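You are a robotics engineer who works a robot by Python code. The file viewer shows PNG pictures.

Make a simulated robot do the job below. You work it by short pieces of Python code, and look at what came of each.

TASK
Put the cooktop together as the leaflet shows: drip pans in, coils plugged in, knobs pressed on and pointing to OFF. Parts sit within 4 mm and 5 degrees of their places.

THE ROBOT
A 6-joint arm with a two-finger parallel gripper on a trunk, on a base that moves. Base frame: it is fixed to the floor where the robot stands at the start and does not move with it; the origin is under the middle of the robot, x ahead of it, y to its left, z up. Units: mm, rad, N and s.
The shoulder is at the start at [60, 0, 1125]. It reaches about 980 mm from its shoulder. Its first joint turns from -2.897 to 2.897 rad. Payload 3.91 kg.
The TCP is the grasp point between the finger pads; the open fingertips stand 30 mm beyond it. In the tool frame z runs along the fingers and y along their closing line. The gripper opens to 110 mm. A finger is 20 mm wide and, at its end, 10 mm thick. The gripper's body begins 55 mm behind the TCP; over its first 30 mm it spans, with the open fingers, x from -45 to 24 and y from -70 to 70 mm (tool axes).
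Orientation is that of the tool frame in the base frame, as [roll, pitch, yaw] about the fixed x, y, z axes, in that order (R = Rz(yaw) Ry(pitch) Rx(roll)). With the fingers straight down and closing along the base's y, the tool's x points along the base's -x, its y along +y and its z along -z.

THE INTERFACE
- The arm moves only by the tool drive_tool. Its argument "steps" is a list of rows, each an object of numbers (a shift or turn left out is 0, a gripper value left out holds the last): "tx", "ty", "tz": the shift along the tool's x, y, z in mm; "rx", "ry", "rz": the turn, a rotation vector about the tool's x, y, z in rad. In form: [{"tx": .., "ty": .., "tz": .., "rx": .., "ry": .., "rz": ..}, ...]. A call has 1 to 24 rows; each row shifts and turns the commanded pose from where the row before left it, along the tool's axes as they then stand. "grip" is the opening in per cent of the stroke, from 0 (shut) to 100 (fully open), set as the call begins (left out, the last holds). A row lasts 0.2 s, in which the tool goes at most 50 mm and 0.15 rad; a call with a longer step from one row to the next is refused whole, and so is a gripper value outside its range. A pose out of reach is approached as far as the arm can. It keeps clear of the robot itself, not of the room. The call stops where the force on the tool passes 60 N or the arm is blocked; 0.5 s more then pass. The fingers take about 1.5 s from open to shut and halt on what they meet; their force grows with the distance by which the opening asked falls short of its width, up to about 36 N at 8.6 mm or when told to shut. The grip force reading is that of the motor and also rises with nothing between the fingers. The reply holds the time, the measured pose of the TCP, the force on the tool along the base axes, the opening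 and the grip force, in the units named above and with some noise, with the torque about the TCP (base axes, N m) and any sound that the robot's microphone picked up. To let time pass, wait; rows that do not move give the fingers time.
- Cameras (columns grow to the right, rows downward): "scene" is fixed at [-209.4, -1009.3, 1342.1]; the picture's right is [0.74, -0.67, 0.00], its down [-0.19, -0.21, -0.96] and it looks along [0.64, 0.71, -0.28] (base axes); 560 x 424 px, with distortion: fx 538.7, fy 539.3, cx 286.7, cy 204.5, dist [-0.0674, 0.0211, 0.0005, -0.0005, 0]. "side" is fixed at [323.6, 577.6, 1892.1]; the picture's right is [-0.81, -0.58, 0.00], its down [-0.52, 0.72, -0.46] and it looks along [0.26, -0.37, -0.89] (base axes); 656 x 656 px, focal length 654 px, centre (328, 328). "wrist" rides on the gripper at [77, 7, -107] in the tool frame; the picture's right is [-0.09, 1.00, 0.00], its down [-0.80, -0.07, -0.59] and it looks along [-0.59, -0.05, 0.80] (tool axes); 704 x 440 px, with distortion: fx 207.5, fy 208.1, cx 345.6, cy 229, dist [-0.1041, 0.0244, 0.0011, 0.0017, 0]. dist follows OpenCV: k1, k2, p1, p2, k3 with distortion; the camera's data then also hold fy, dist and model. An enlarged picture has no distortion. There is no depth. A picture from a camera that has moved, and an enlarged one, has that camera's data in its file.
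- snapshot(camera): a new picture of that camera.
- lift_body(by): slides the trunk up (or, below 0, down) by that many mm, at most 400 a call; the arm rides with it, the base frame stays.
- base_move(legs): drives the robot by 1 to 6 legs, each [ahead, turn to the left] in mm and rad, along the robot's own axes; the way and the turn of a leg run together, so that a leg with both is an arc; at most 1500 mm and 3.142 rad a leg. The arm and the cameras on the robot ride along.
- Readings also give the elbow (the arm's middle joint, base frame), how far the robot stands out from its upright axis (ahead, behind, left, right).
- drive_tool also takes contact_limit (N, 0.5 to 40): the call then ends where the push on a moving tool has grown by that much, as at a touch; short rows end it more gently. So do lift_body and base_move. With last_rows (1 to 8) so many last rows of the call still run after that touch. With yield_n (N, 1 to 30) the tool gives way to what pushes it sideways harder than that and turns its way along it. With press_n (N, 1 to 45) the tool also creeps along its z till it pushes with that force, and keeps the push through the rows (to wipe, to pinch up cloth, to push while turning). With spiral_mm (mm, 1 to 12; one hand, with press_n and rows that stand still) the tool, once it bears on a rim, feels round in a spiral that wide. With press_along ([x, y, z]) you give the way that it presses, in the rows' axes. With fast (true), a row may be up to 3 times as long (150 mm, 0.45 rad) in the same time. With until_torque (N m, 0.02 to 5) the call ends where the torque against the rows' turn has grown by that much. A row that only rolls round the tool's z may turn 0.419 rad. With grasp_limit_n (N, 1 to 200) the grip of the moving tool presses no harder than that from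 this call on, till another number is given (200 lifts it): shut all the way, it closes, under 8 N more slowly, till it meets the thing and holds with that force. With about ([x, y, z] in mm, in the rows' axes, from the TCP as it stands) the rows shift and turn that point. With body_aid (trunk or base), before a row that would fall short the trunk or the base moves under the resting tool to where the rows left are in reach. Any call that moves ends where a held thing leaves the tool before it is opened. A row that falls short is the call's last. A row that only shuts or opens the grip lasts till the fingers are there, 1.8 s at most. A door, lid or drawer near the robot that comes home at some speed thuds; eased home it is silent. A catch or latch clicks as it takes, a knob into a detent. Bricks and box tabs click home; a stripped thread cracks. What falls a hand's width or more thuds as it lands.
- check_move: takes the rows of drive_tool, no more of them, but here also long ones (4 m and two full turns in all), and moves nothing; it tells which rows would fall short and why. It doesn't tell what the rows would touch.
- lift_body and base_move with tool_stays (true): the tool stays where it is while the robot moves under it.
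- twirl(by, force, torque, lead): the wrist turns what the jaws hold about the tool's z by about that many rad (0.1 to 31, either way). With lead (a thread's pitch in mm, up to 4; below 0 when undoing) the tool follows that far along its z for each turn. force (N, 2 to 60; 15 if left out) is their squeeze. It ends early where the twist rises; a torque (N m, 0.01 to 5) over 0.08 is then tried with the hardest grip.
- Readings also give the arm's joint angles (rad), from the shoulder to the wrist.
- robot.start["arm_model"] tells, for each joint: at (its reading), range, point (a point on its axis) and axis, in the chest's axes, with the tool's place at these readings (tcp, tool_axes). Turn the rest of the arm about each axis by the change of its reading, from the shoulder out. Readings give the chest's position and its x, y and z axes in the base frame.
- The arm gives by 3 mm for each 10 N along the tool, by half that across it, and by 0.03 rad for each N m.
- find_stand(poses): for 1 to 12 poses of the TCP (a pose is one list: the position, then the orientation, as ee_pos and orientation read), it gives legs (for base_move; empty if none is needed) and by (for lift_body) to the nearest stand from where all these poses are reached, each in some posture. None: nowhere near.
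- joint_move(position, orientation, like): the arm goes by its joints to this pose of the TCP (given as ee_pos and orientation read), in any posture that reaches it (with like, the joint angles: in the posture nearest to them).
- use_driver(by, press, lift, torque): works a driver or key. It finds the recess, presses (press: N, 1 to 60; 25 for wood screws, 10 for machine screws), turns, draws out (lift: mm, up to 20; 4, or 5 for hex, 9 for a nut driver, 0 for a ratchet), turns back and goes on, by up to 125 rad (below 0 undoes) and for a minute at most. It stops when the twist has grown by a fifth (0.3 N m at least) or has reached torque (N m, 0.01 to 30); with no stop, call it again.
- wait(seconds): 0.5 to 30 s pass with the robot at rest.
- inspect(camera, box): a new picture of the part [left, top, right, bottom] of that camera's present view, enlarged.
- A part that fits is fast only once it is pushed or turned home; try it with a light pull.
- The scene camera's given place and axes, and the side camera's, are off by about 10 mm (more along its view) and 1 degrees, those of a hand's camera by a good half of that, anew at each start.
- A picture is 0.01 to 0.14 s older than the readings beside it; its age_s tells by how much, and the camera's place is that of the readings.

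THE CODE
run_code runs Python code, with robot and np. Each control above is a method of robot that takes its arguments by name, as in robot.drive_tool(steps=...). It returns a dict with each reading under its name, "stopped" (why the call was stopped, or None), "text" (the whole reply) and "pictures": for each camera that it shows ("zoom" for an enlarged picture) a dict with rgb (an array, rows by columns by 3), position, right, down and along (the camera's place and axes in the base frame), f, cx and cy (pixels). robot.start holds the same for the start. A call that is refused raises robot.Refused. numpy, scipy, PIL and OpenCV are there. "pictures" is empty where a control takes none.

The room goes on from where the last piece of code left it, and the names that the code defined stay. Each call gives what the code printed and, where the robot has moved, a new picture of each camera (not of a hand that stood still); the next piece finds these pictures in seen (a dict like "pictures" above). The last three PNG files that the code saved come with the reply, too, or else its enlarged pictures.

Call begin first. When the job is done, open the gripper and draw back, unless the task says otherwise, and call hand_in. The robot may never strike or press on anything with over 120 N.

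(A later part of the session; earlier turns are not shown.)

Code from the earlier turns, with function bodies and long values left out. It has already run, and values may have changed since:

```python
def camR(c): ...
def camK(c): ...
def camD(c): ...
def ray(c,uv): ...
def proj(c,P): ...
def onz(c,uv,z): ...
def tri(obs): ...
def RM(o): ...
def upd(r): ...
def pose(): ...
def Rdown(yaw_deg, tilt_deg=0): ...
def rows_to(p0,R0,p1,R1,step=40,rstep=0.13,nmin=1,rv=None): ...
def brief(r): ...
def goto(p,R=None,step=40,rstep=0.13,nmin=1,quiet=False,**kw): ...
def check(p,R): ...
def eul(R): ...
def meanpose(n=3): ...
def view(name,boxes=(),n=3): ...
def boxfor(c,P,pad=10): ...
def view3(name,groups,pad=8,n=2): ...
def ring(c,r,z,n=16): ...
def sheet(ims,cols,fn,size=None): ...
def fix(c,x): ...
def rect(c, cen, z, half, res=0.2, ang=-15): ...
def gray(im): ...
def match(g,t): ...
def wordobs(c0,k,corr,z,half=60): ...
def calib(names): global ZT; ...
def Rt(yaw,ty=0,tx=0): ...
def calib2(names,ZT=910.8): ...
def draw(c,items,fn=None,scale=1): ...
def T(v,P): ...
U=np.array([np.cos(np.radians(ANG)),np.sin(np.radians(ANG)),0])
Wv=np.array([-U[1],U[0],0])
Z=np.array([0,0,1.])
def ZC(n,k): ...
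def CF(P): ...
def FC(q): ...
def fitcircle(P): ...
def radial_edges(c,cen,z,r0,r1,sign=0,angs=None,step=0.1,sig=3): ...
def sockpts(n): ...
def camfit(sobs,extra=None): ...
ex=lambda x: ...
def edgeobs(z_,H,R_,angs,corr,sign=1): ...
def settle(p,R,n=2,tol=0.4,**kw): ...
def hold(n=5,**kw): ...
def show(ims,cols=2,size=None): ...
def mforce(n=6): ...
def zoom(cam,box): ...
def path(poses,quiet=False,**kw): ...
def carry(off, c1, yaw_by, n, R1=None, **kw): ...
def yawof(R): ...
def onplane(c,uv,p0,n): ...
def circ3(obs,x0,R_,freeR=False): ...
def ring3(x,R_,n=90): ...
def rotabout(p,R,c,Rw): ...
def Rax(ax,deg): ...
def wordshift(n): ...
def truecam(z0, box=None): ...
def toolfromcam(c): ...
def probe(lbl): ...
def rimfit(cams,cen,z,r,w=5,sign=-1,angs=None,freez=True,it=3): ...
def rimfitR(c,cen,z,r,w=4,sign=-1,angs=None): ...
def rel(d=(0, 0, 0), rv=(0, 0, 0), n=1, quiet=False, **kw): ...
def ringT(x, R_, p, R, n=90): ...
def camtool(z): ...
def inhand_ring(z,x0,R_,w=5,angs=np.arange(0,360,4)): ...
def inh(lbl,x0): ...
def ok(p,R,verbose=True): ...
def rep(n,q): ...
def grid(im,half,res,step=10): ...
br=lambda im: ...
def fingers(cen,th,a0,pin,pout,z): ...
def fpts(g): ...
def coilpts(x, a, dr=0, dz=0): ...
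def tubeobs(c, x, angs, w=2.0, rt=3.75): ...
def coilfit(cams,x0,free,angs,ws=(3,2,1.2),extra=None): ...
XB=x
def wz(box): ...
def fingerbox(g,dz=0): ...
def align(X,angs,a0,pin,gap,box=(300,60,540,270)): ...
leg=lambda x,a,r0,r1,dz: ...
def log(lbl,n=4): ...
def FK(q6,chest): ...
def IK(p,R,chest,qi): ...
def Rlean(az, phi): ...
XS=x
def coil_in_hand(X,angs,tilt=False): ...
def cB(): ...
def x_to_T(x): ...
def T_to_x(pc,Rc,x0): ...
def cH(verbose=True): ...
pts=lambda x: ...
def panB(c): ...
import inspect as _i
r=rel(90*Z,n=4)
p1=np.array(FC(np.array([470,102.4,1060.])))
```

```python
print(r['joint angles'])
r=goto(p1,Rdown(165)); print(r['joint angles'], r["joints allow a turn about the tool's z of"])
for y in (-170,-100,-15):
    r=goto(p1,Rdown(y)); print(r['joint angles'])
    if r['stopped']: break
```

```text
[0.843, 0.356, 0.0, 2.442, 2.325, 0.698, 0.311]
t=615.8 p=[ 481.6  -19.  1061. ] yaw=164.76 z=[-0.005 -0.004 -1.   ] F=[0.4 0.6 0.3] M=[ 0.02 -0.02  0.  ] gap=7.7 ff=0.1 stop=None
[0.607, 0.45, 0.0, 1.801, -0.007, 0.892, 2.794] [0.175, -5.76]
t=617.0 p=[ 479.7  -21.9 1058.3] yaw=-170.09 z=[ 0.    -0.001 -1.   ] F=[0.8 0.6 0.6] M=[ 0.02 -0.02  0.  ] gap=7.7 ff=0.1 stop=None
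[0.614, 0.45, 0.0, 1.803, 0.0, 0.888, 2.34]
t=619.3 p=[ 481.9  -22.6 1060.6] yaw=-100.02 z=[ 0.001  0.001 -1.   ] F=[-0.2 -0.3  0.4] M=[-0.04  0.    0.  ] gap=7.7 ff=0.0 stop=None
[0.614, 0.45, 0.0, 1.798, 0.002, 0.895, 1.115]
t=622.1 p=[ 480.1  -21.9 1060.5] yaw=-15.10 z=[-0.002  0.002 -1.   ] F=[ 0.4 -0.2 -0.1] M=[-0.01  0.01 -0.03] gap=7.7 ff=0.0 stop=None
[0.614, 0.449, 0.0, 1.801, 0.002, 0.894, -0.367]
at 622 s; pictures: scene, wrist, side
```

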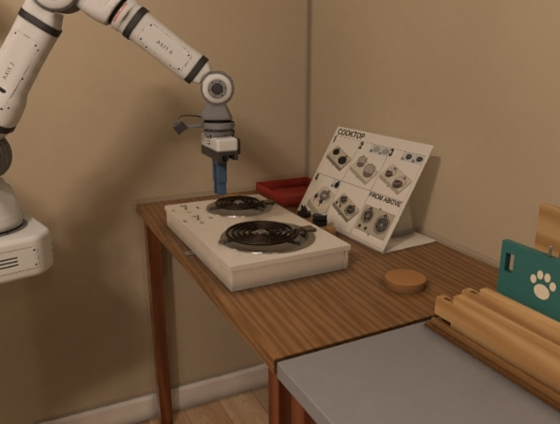

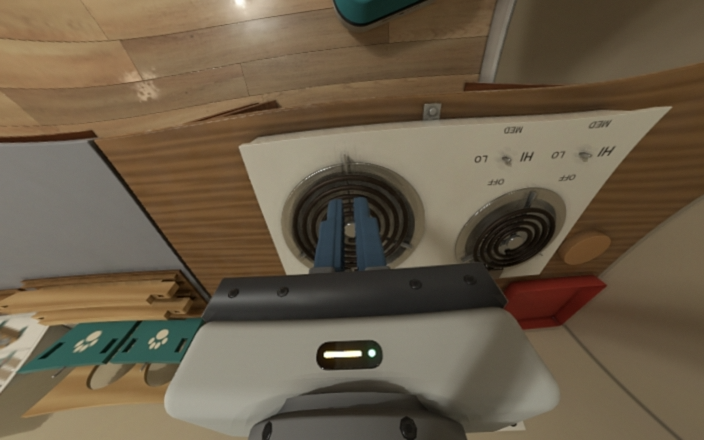

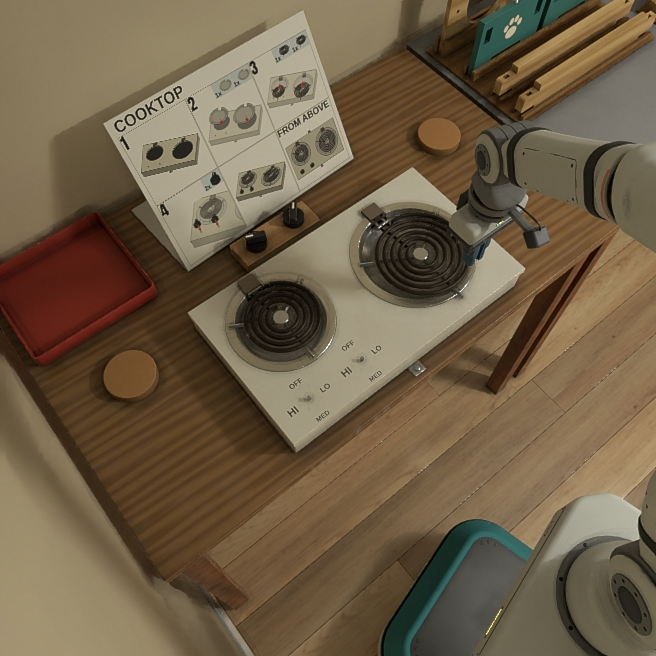

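```python
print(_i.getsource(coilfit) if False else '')
print(XB, XS)
r=goto(FC(np.array([464,102.4,972.])),Rdown(-14.9),grip=14)
r=hold(2)
zw=wz([240,60,460,260]); zs=zoom('side',[335,175,485,325]); zc=zoom('scene',[205,200,335,298])
print(CF(pose()[0]))
```

```text
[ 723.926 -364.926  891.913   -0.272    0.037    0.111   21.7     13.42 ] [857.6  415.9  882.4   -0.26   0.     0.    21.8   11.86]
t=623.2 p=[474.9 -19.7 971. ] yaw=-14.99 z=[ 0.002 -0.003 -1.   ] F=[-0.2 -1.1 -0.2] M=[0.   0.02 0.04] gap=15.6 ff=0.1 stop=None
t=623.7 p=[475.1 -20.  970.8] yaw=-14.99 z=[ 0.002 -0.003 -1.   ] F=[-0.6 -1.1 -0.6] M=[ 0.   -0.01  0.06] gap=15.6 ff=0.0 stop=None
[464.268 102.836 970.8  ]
at 624 s; pictures: scene, wrist, side, 1067_zoom.png, 1068_zoom.png, 1069_zoom.png
```

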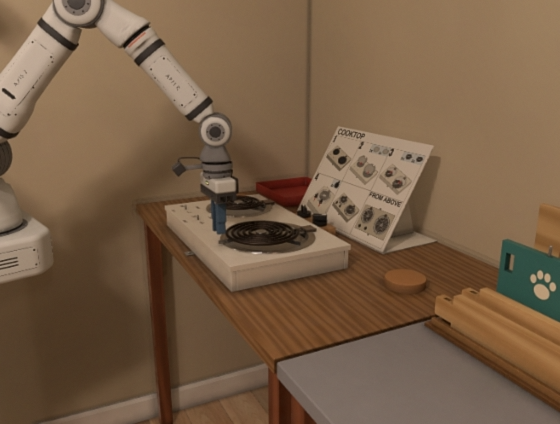

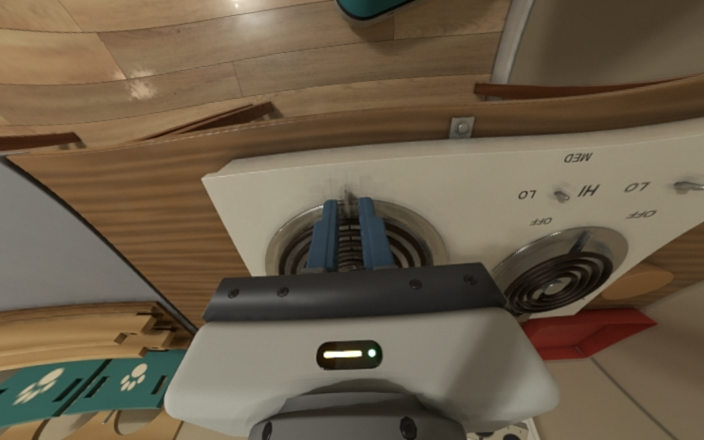

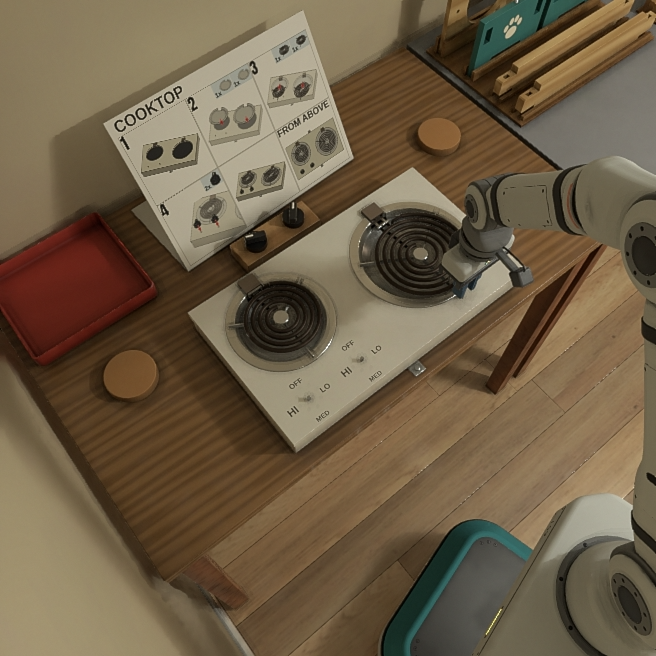

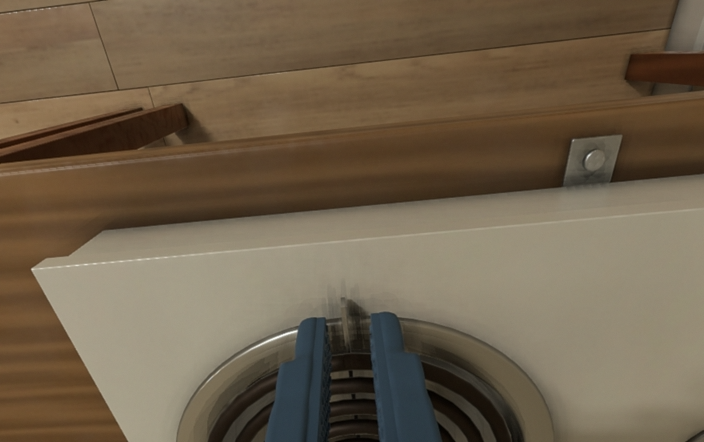

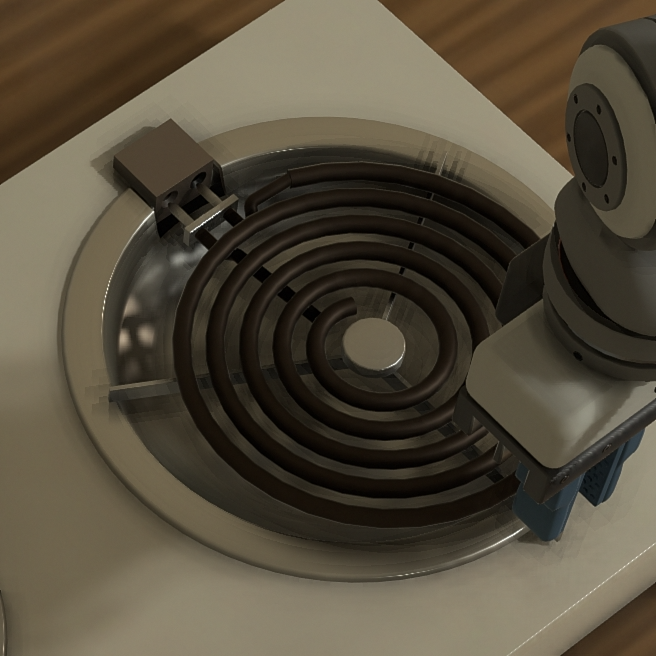

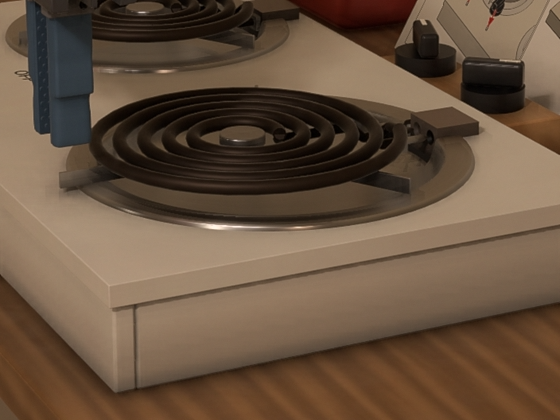

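```python
P=tri([(zs,(374,344)),(zc,(242,134))]); print('hub',P, CF(P[0] if isinstance(P,tuple) else P))
zw=wz([320,175,380,235]); zs2=zoom('side',[350,190,410,250])
for nm,uv,z in (('legtip top',(343,298),922),):
    pass
tip=FC(np.array([461.7,102.7,922.])); 
im=draw(zw,[(np.array([FC(np.array([u,102.7,z])) for u,z in ((461.7,922),(461.7,914.2),(478,922))]),(255,0,0),'p')])
show([im],cols=1)
```

```text
hub (array([575.268, -47.938, 927.893]), [0.3, 0.3]) [568.251 101.594 927.893]
at 624 s; pictures: v062.png
```

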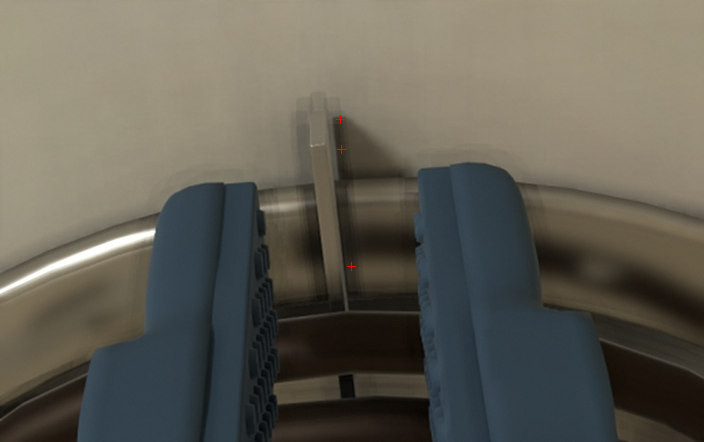

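```python
r=goto(FC(np.array([465.8,101.4,950.])),Rdown(-14.6),step=10,contact_limit=4)
print(CF(pose()[0]))
r=goto(FC(np.array([465.8,101.4,943.6])),Rdown(-14.6),step=3,contact_limit=3)
log('down')
zw=wz([320,175,380,235]); zs2=zoom('side',[350,190,410,250]); zc=zoom('scene',[205,200,335,298])
```

```text
t=625.0 p=[476.2 -22.8 950.4] yaw=-14.59 z=[ 0.004 -0.001 -1.   ] F=[-0.4  0.3  0. ] M=[ 0.    0.03 -0.01] gap=15.6 ff=0.1 stop=None
[466.051 100.413 950.4  ]
t=626.0 p=[475.9 -22.9 943.7] yaw=-14.47 z=[-0.004  0.006 -1.   ] F=[0.3 0.  0.5] M=[ 0.02 -0.01 -0.02] gap=15.6 ff=0.1 stop=None
down tcp [465.8 100.2 943.9] F [-0.24  0.02 -0.3 ] M [ 0.     0.008 -0.012] gap 15.6 0.1
at 628 s; pictures: scene, wrist, side, 1079_zoom.png, 1080_zoom.png, 1081_zoom.png
```

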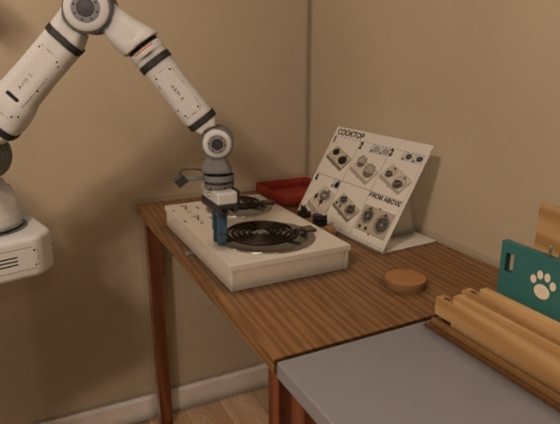

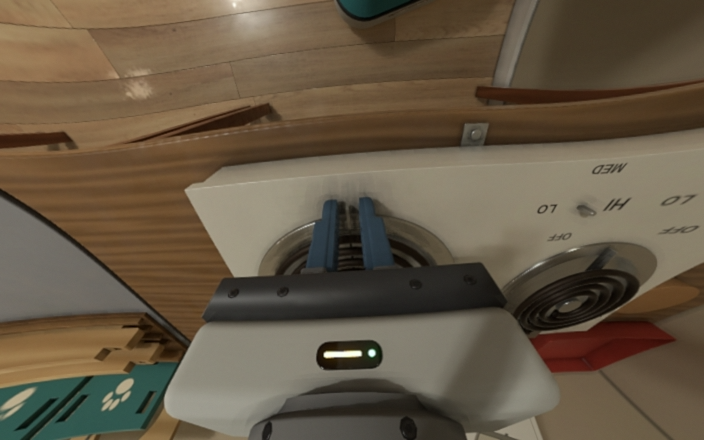

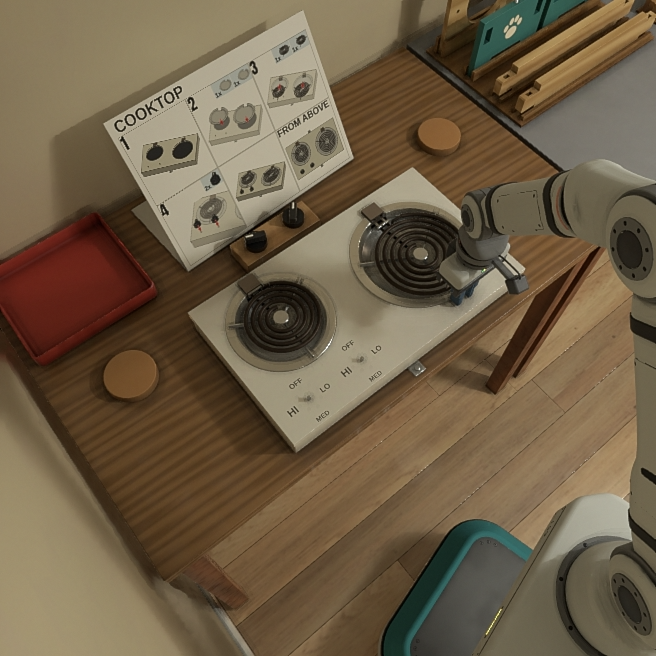

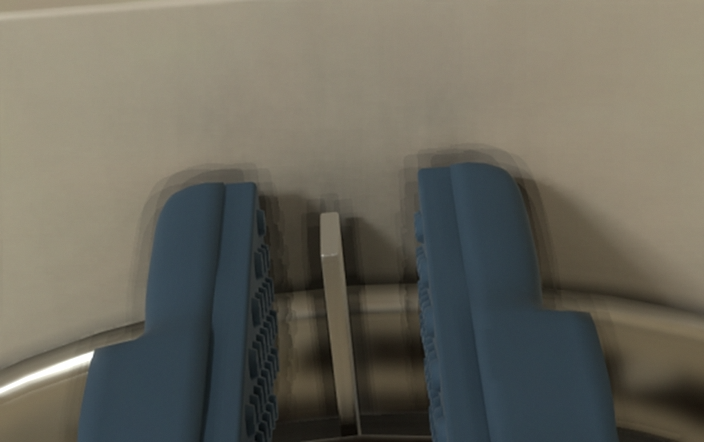

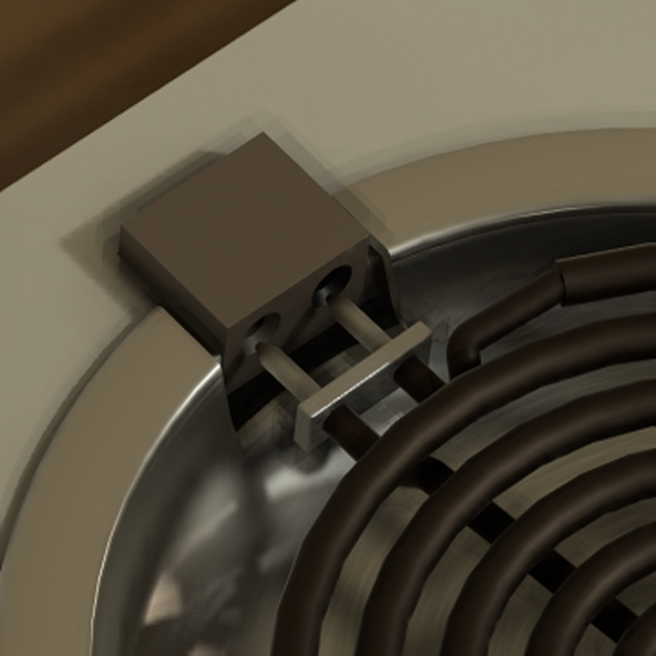

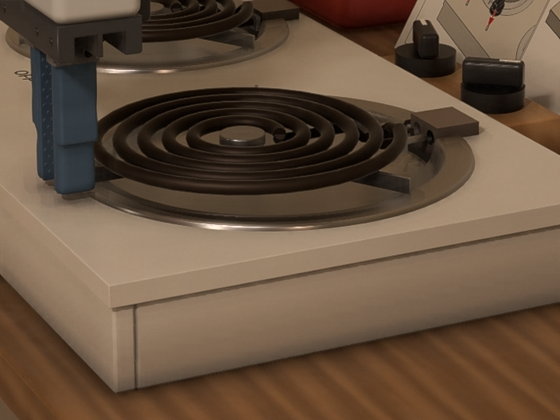

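```python
r=hold(8,grip=0)
log('pinch')
zs2=zoom('side',[350,190,410,250]); zc=zoom('scene',[280,218,325,252])
```

```text
t=629.9 p=[475.9 -22.8 943.7] yaw=-14.42 z=[-0.002  0.005 -1.   ] F=[0.6 0.6 0.4] M=[0.05 0.17 0.03] gap=1.6 ff=35.8 stop=None
pinch tcp [465.8 100.3 943.7] F [-0.69  0.15  0.22] M [-0.007 -0.069  0.042] gap 1.6 36.1
at 632 s; pictures: scene, wrist, side, 1088_zoom.png, 1089_zoom.png
```

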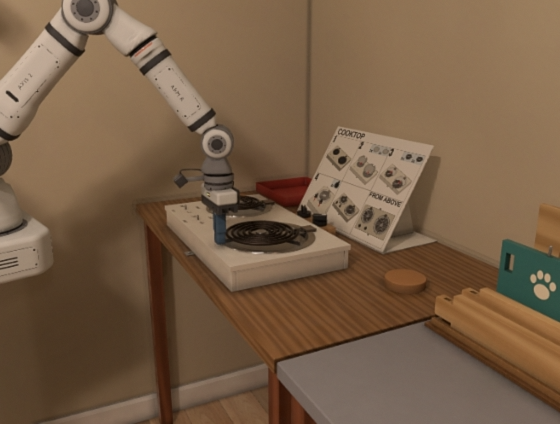

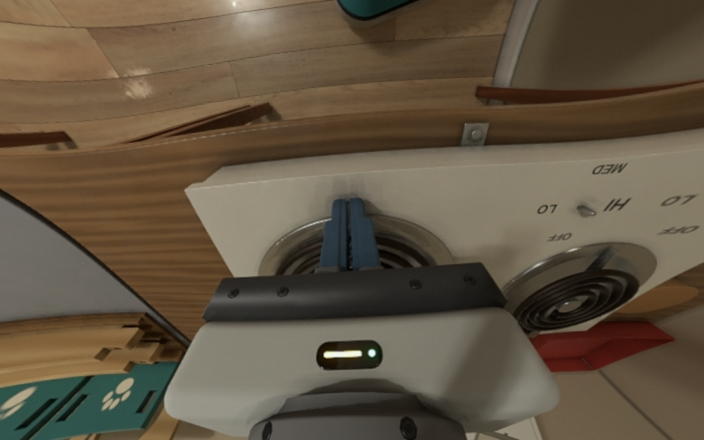

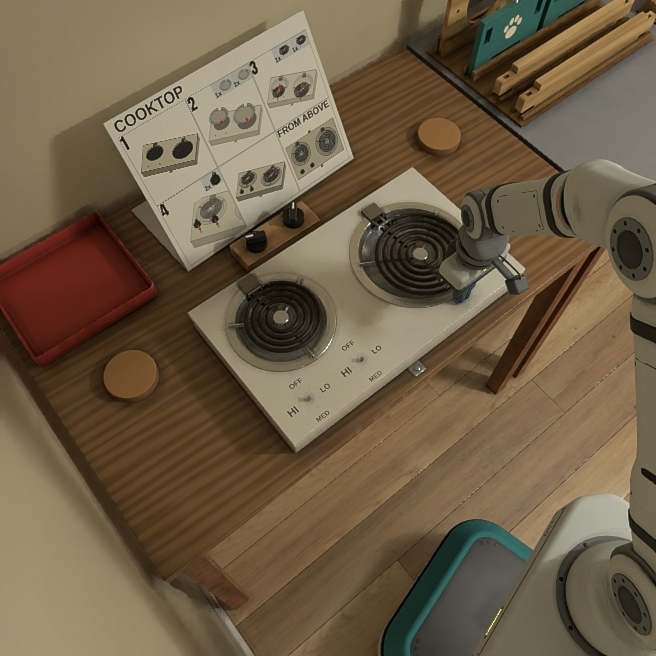

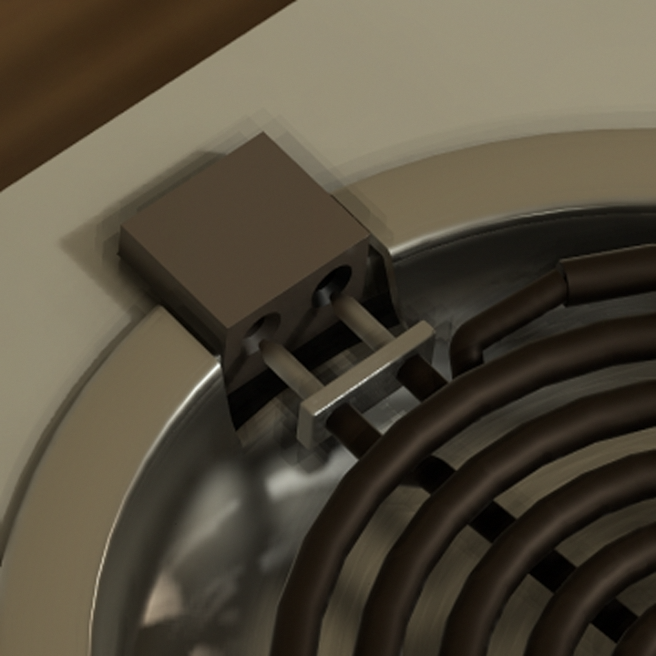

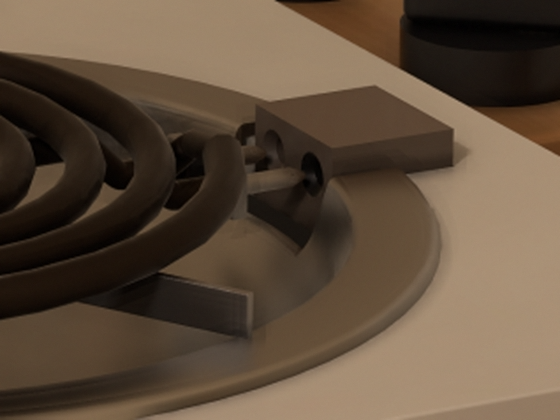

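```python
r=rel(5*U+0.7*Wv,n=4,contact_limit=8); print(r['text'][-200:] if 'heard' in r['text'] else '')
log('5')
zs2=zoom('side',[350,190,410,250]); zc=zoom('scene',[280,218,325,252])
```

```text
t=633.1 p=[480.5 -21.9 943.4] yaw=-14.70 z=[-0.004  0.003 -1.   ] F=[-1.8 -1.2  0.5] M=[-0.02  0.2  -0.05] gap=1.6 ff=35.5 stop=None

5 tcp [470.1 102.6 943.4] F [-0.04 -0.46  0.65] M [-0.019 -0.095 -0.022] gap 1.6 36.0
at 635 s; pictures: scene, wrist, side, 1096_zoom.png, 1097_zoom.png
```

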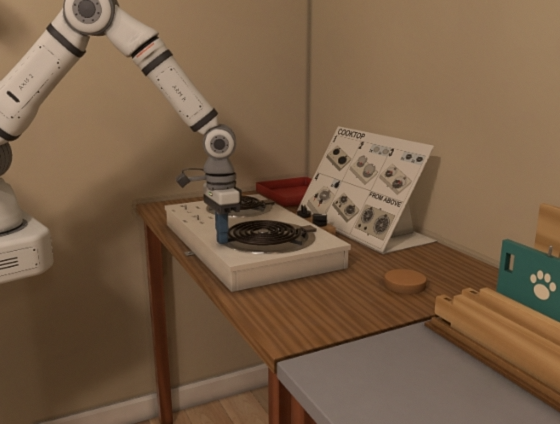

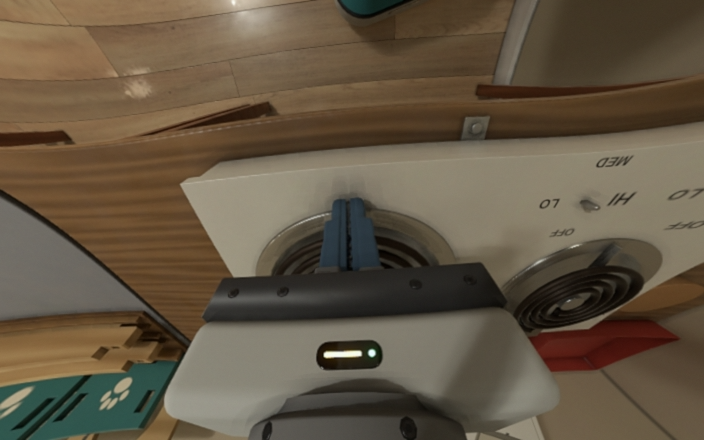

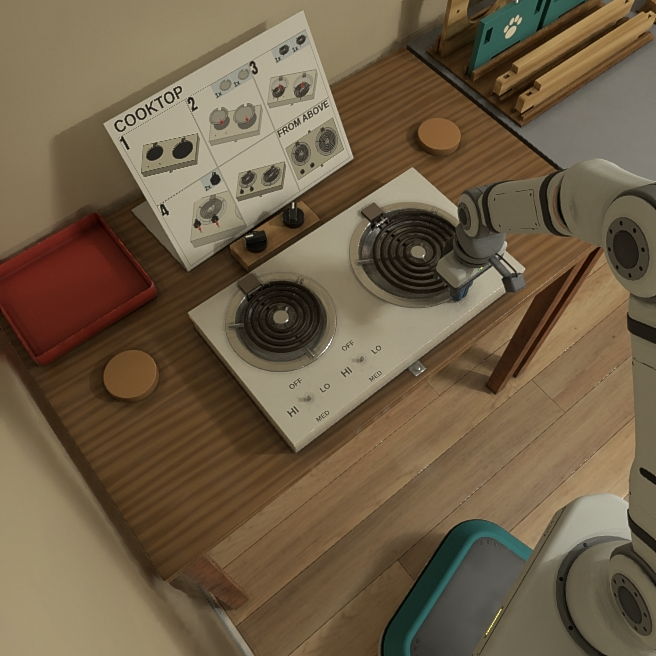

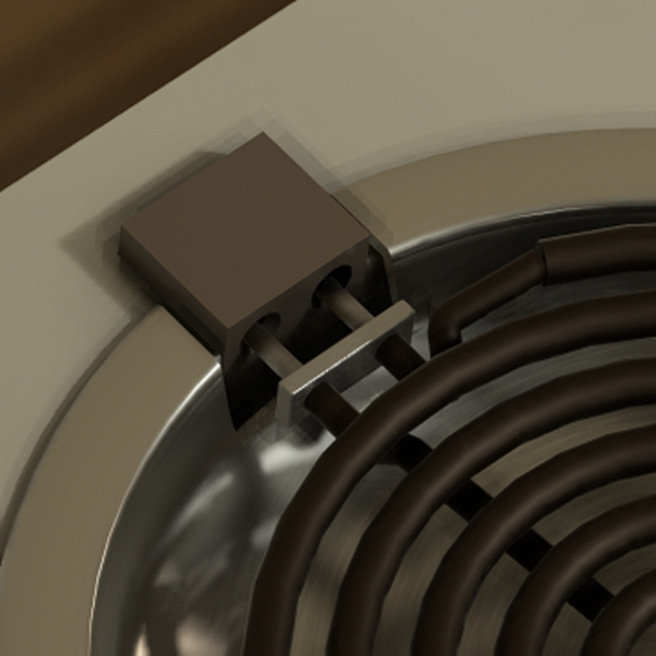

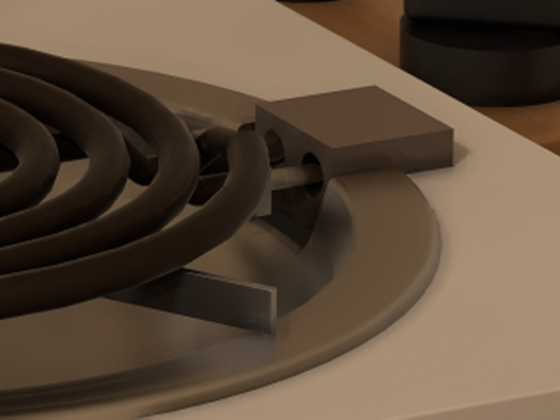

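```python
for d in (5,4,3):
    r=rel(d*U,n=4,contact_limit=8); 
    t=r['text']
    if 'heard' in t: print(t[t.find('heard'):][:100])
    log(str(d))
    if r['stopped'] or 'heard' in t: break
zs2=zoom('side',[350,190,410,250]); zs=zoom('side',[335,175,485,325]); zc=zoom('scene',[205,200,335,298])
```

```text
t=636.4 p=[485.3 -22.5 945.1] yaw=-14.76 z=[-0.004  0.003 -1.   ] F=[-2.2  0.7  0.5] M=[-0.1  -0.09 -0.06] gap=1.6 ff=35.8 stop=None
5 tcp [475.1 103.  945.1] F [-0.72 -0.29 -0.02] M [ 0.005 -0.038 -0.07 ] gap 1.6 36.0
t=639.7 p=[490.  -24.5 944.5] yaw=-14.70 z=[-0.002  0.002 -1.   ] F=[-0.9  0.1  0. ] M=[-0.03 -0.09 -0.05] gap=1.6 ff=36.0 stop=None
4 tcp [479.8 102.3 944.2] F [-0.65  0.24  0.16] M [-0.021 -0.057 -0.05 ] gap 1.6 36.0
t=643.0 p=[493.3 -24.1 944.8] yaw=-14.70 z=[-0.004  0.005 -1.   ] F=[-0.7  1.3  1.3] M=[-0.04 -0.01 -0.1 ] gap=1.6 ff=36.1 stop=None
   !! heard: snap
heard: snap
3 tcp [483.2 102.  945.4] F [0.46 0.95 1.1 ] M [-0.001 -0.024 -0.07 ] gap 1.6 36.1
at 645 s; pictures: scene, wrist, side, 1114_zoom.png, 1115_zoom.png, 1116_zoom.png
```

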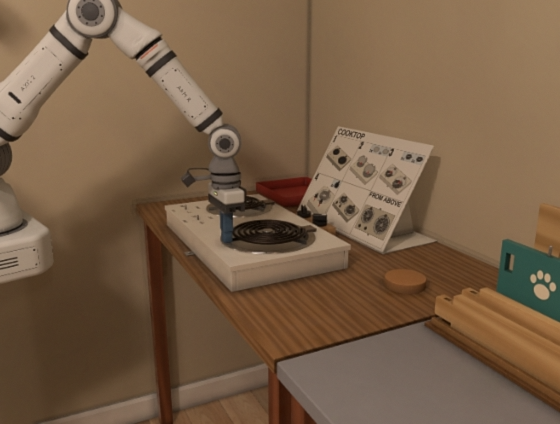

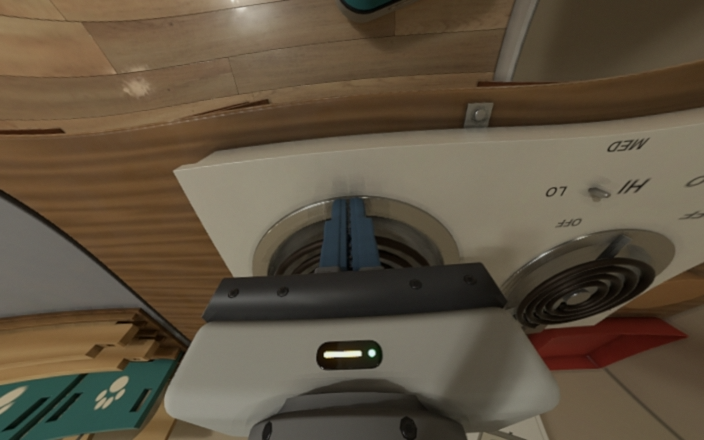

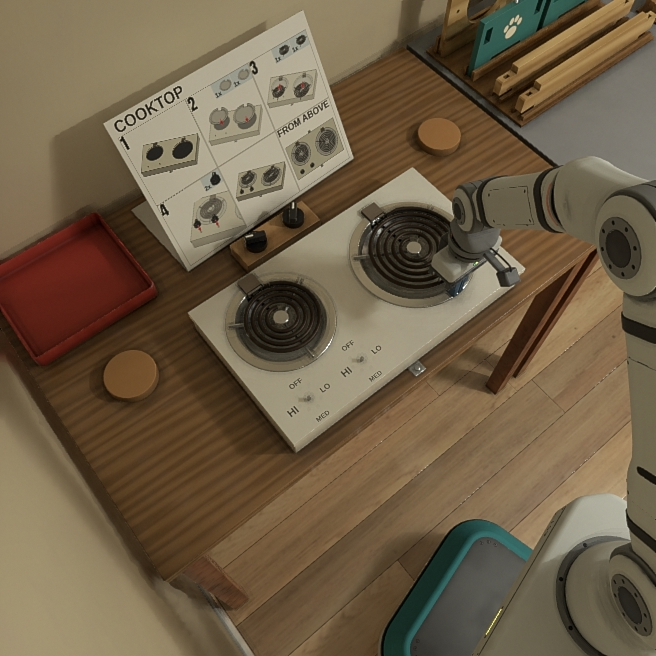

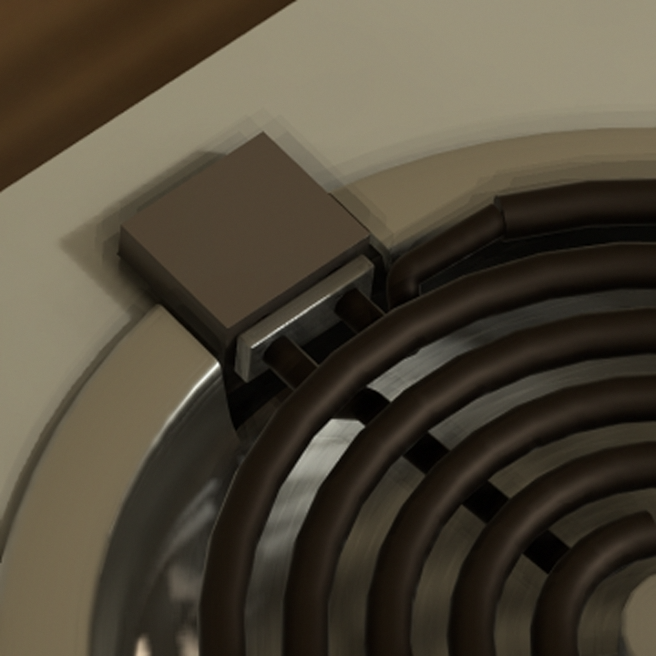

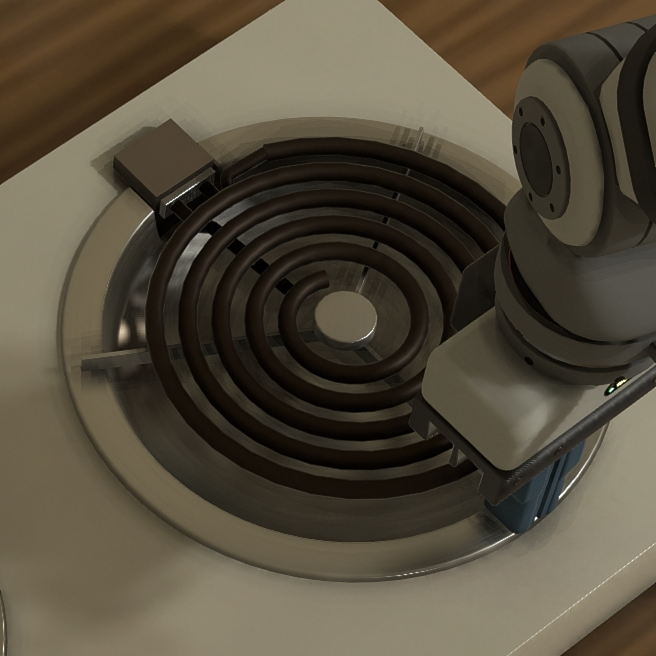

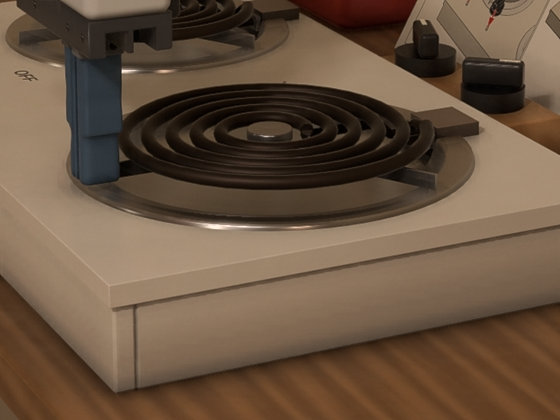

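```python
r=rel(-2.0*U-0.8*Z,n=5,contact_limit=3)
log('pull')
zs2=zoom('side',[350,190,410,250])
```

```text
t=646.5 p=[493.2 -25.7 945.4] yaw=-14.70 z=[-0.002  0.002 -1.   ] F=[0.  0.3 1. ] M=[ 0.    0.05 -0.1 ] gap=1.6 ff=36.0 stop=stopped in row 4: the force on the tool changed by as much as was asked; the commanded pose now lies on the row's line, as far along as the tool got
pull tcp [483.2 102.  945.4] F [-0.33  0.09  0.52] M [-0.025 -0.061 -0.082] gap 1.6 36.0
at 648 s; pictures: scene, wrist, side, 1123_zoom.png
```

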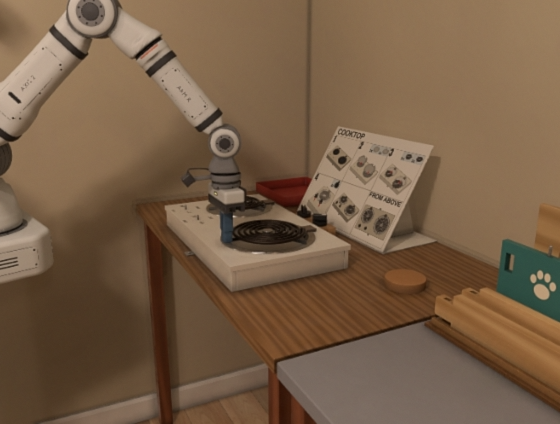

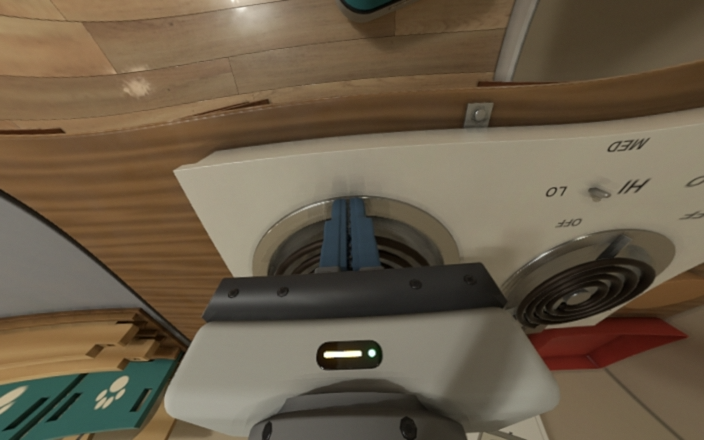

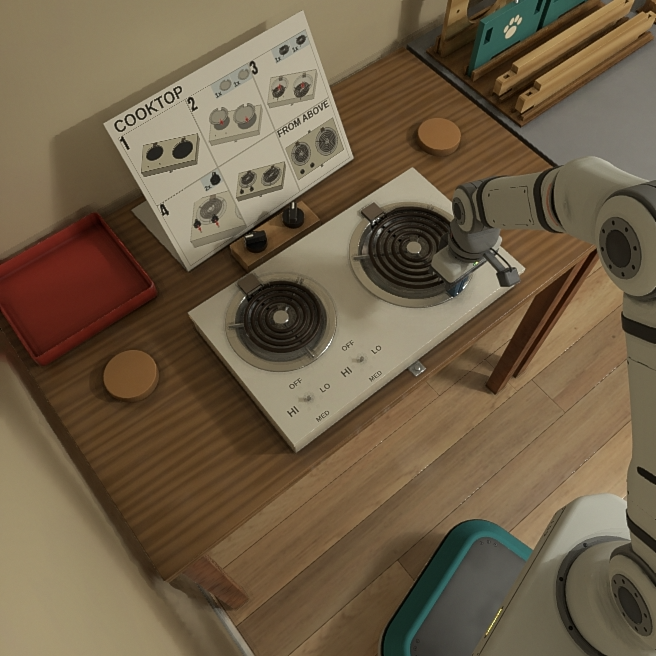

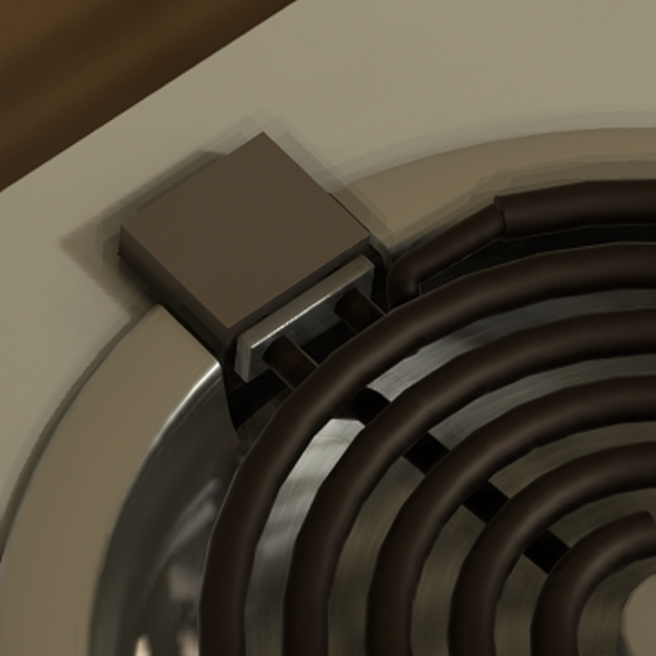

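```python
r=hold(6,grip=14)
r=rel(-3*U+30*Z,n=6)
r=goto(FC(np.array([440,150,1130.])),Rdown(-15))
zs=zoom('side',[335,175,485,325]); zc=zoom('scene',[205,200,335,298])
```

```text
t=650.0 p=[493.3 -25.7 945.1] yaw=-14.70 z=[-0.002  0.002 -1.   ] F=[-0.7 -0.1  0.9] M=[0.   0.02 0.01] gap=15.6 ff=0.0 stop=None
t=651.6 p=[489.2 -25.3 974. ] yaw=-14.70 z=[-0.002  0.002 -1.   ] F=[-0.1 -0.2 -0.5] M=[ 0.   -0.01  0.02] gap=15.6 ff=0.1 stop=None
t=653.0 p=[ 463.5   33.3 1130.8] yaw=-14.70 z=[-0.    -0.001 -1.   ] F=[ 0.4 -0.1 -0.1] M=[-0.01  0.01 -0.04] gap=15.6 ff=0.0 stop=None
at 653 s; pictures: scene, wrist, side, 1128_zoom.png, 1129_zoom.png
```

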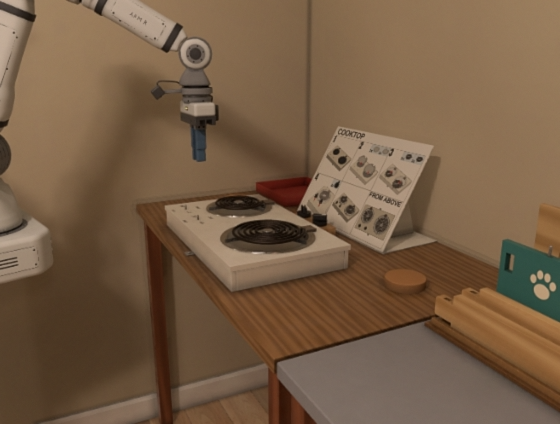

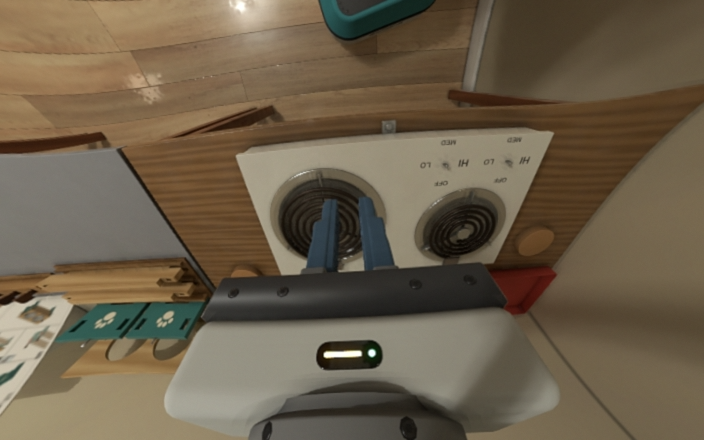

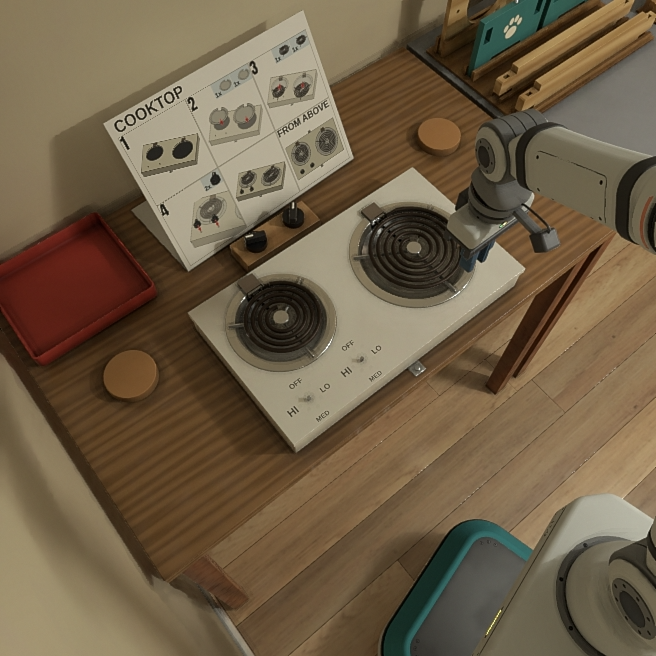

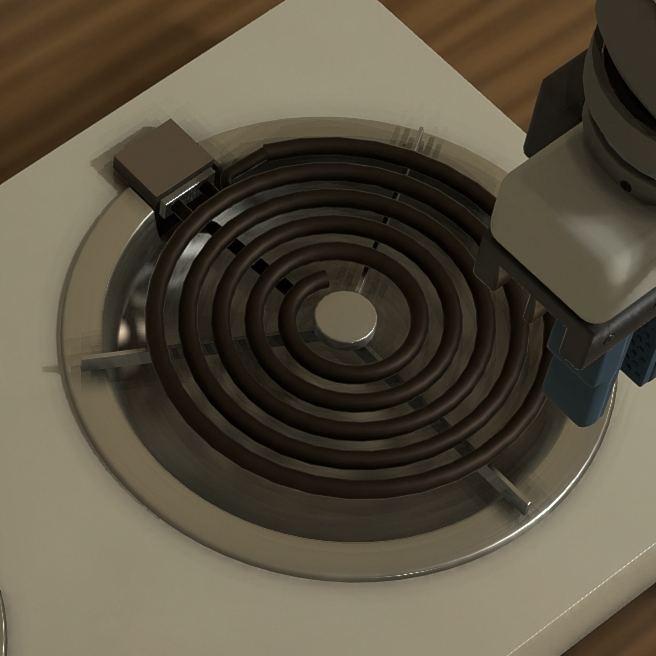

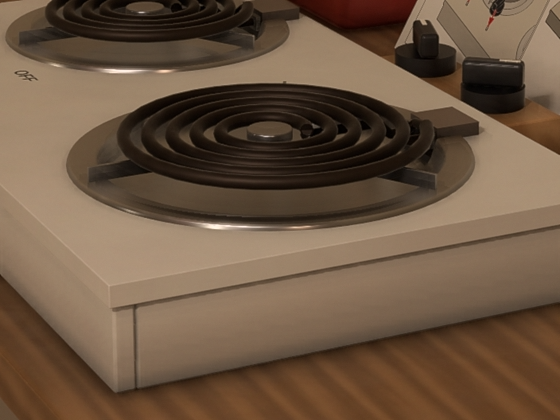

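```python
P=tri([(zs,(346,317)),(zc,(270,129))]); print('hub',CF(P[0]),P[1])
z1=zoom('side',[165,160,255,260]); z2=zoom('side',[228,185,318,275]); z3=zoom('scene',[285,195,345,240])
```

```text
hub [585.266 101.693 928.136] [0.1, 0.1]
at 653 s; pictures: 1131_zoom.png, 1132_zoom.png, 1133_zoom.png
```

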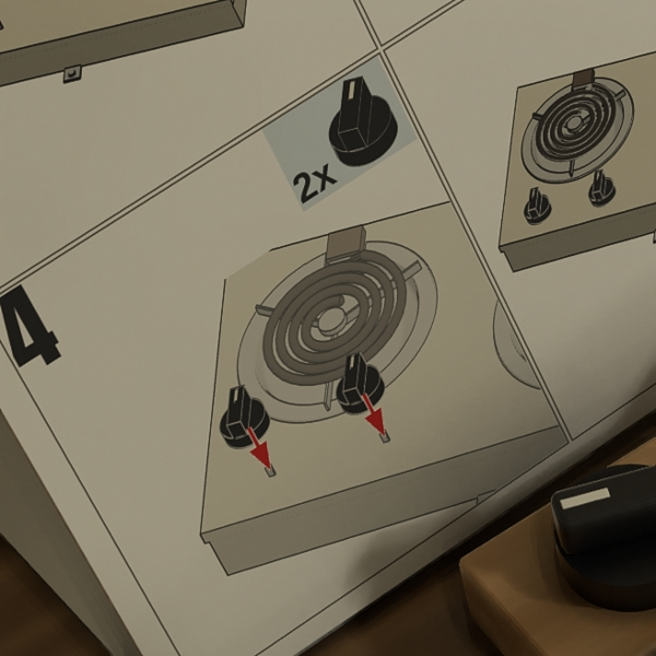

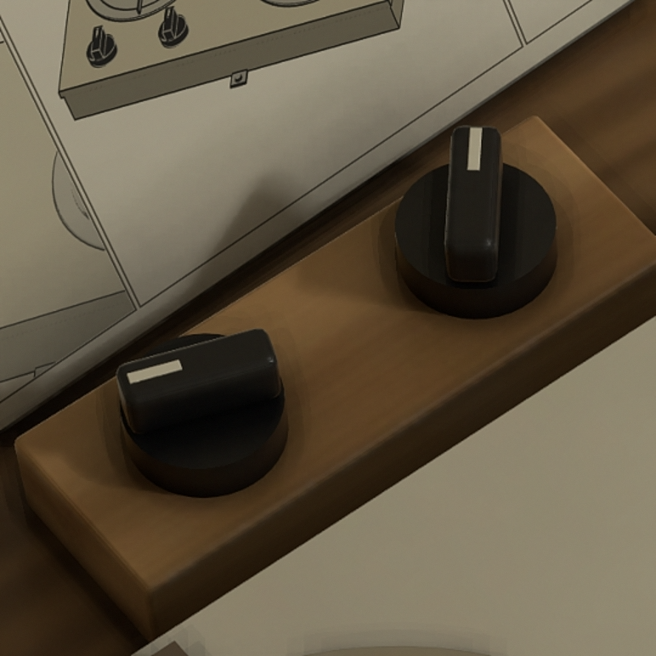

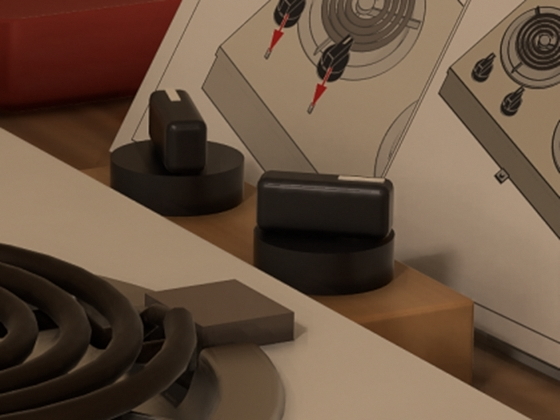

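```python
z4=zoom('side',[280,325,390,435]); z5=zoom('scene',[165,192,225,237]); z6=zoom('side',[270,105,360,195])
```

```text
at 653 s; pictures: 1134_zoom.png, 1135_zoom.png, 1136_zoom.png
```

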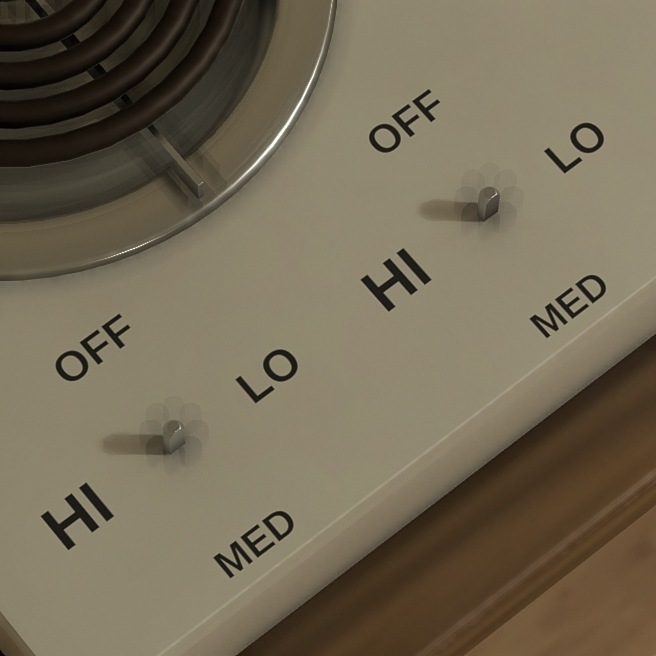

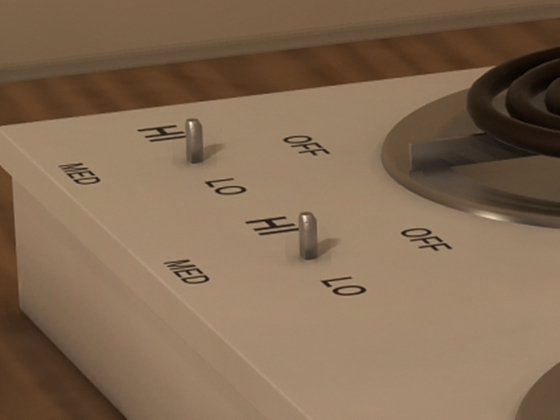

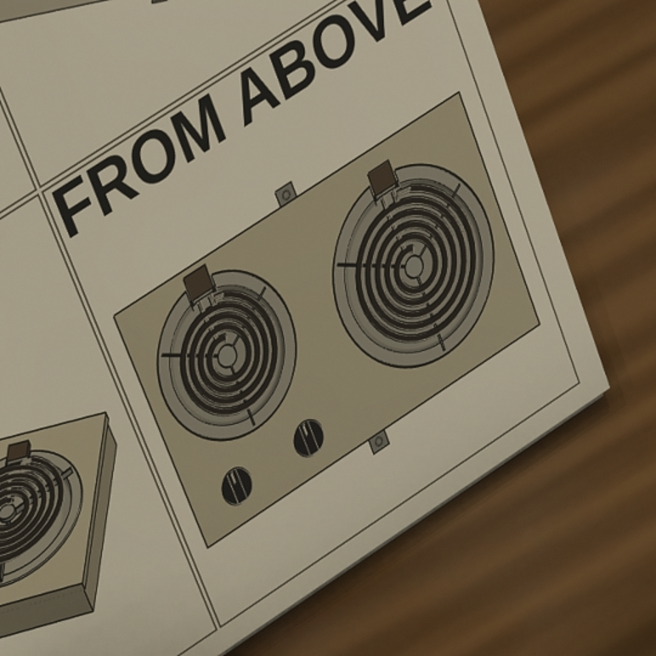

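```python
def T(a,ua,b,ub):
    P,e=tri([(a,ua),(b,ub)]); return P,e
for nm,ua,ub in (('L outer',(128,378),(169,90)),('L inner',(181,366),(176,101)),('R outer',(475,127),(384,180)),('R inner',(474,170),(338,177))):
    P,e=T(z2,ua,z3,ub); print(nm,P,CF(P),e)
for nm,ua,ub in (('L top',(175,425),(194,120)),('L base',(172,446),(195,161)),('R top',(490,190),(308,214)),('R base',(486,213),(309,257))):
    P,e=T(z4,ua,z5,ub); print(nm,P,CF(P),e)
print(r['robot x, y, heading'], r['stands out'], r['trunk travel left (down, up)'], r['chest position'])
```

```text
L outer [857.905 100.895 910.258] [803.116 318.098 910.258] [0.5, 0.5]
L inner [849.855  89.881 910.277] [798.168 305.384 910.277] [0.1, 0.1]
R outer [835.576 -12.915 910.671] [810.802 202.373 910.671] [0.2, 0.2]
R inner [827.433  -1.931 910.693] [800.108 210.894 910.693] [0.1, 0.1]
L top [573.49  283.169 923.609] [481.395 421.111 923.609] [0.2, 0.2]
L base [573.898 284.589 910.256] [481.424 422.588 910.256] [0.4, 0.4]
R top [544.704 176.63  923.789] [480.972 310.753 923.789] [0.1, 0.1]
R base [544.742 177.662 910.629] [480.743 311.759 910.629] [0.3, 0.3]
[3.5, 283.5, -0.012] [524.0, 260.0, 263.0, 304.0] [-550.0, 60.0] [0.8, 284.7, 1123.7]
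at 653 s; pictures: none, as the robot has not moved
```

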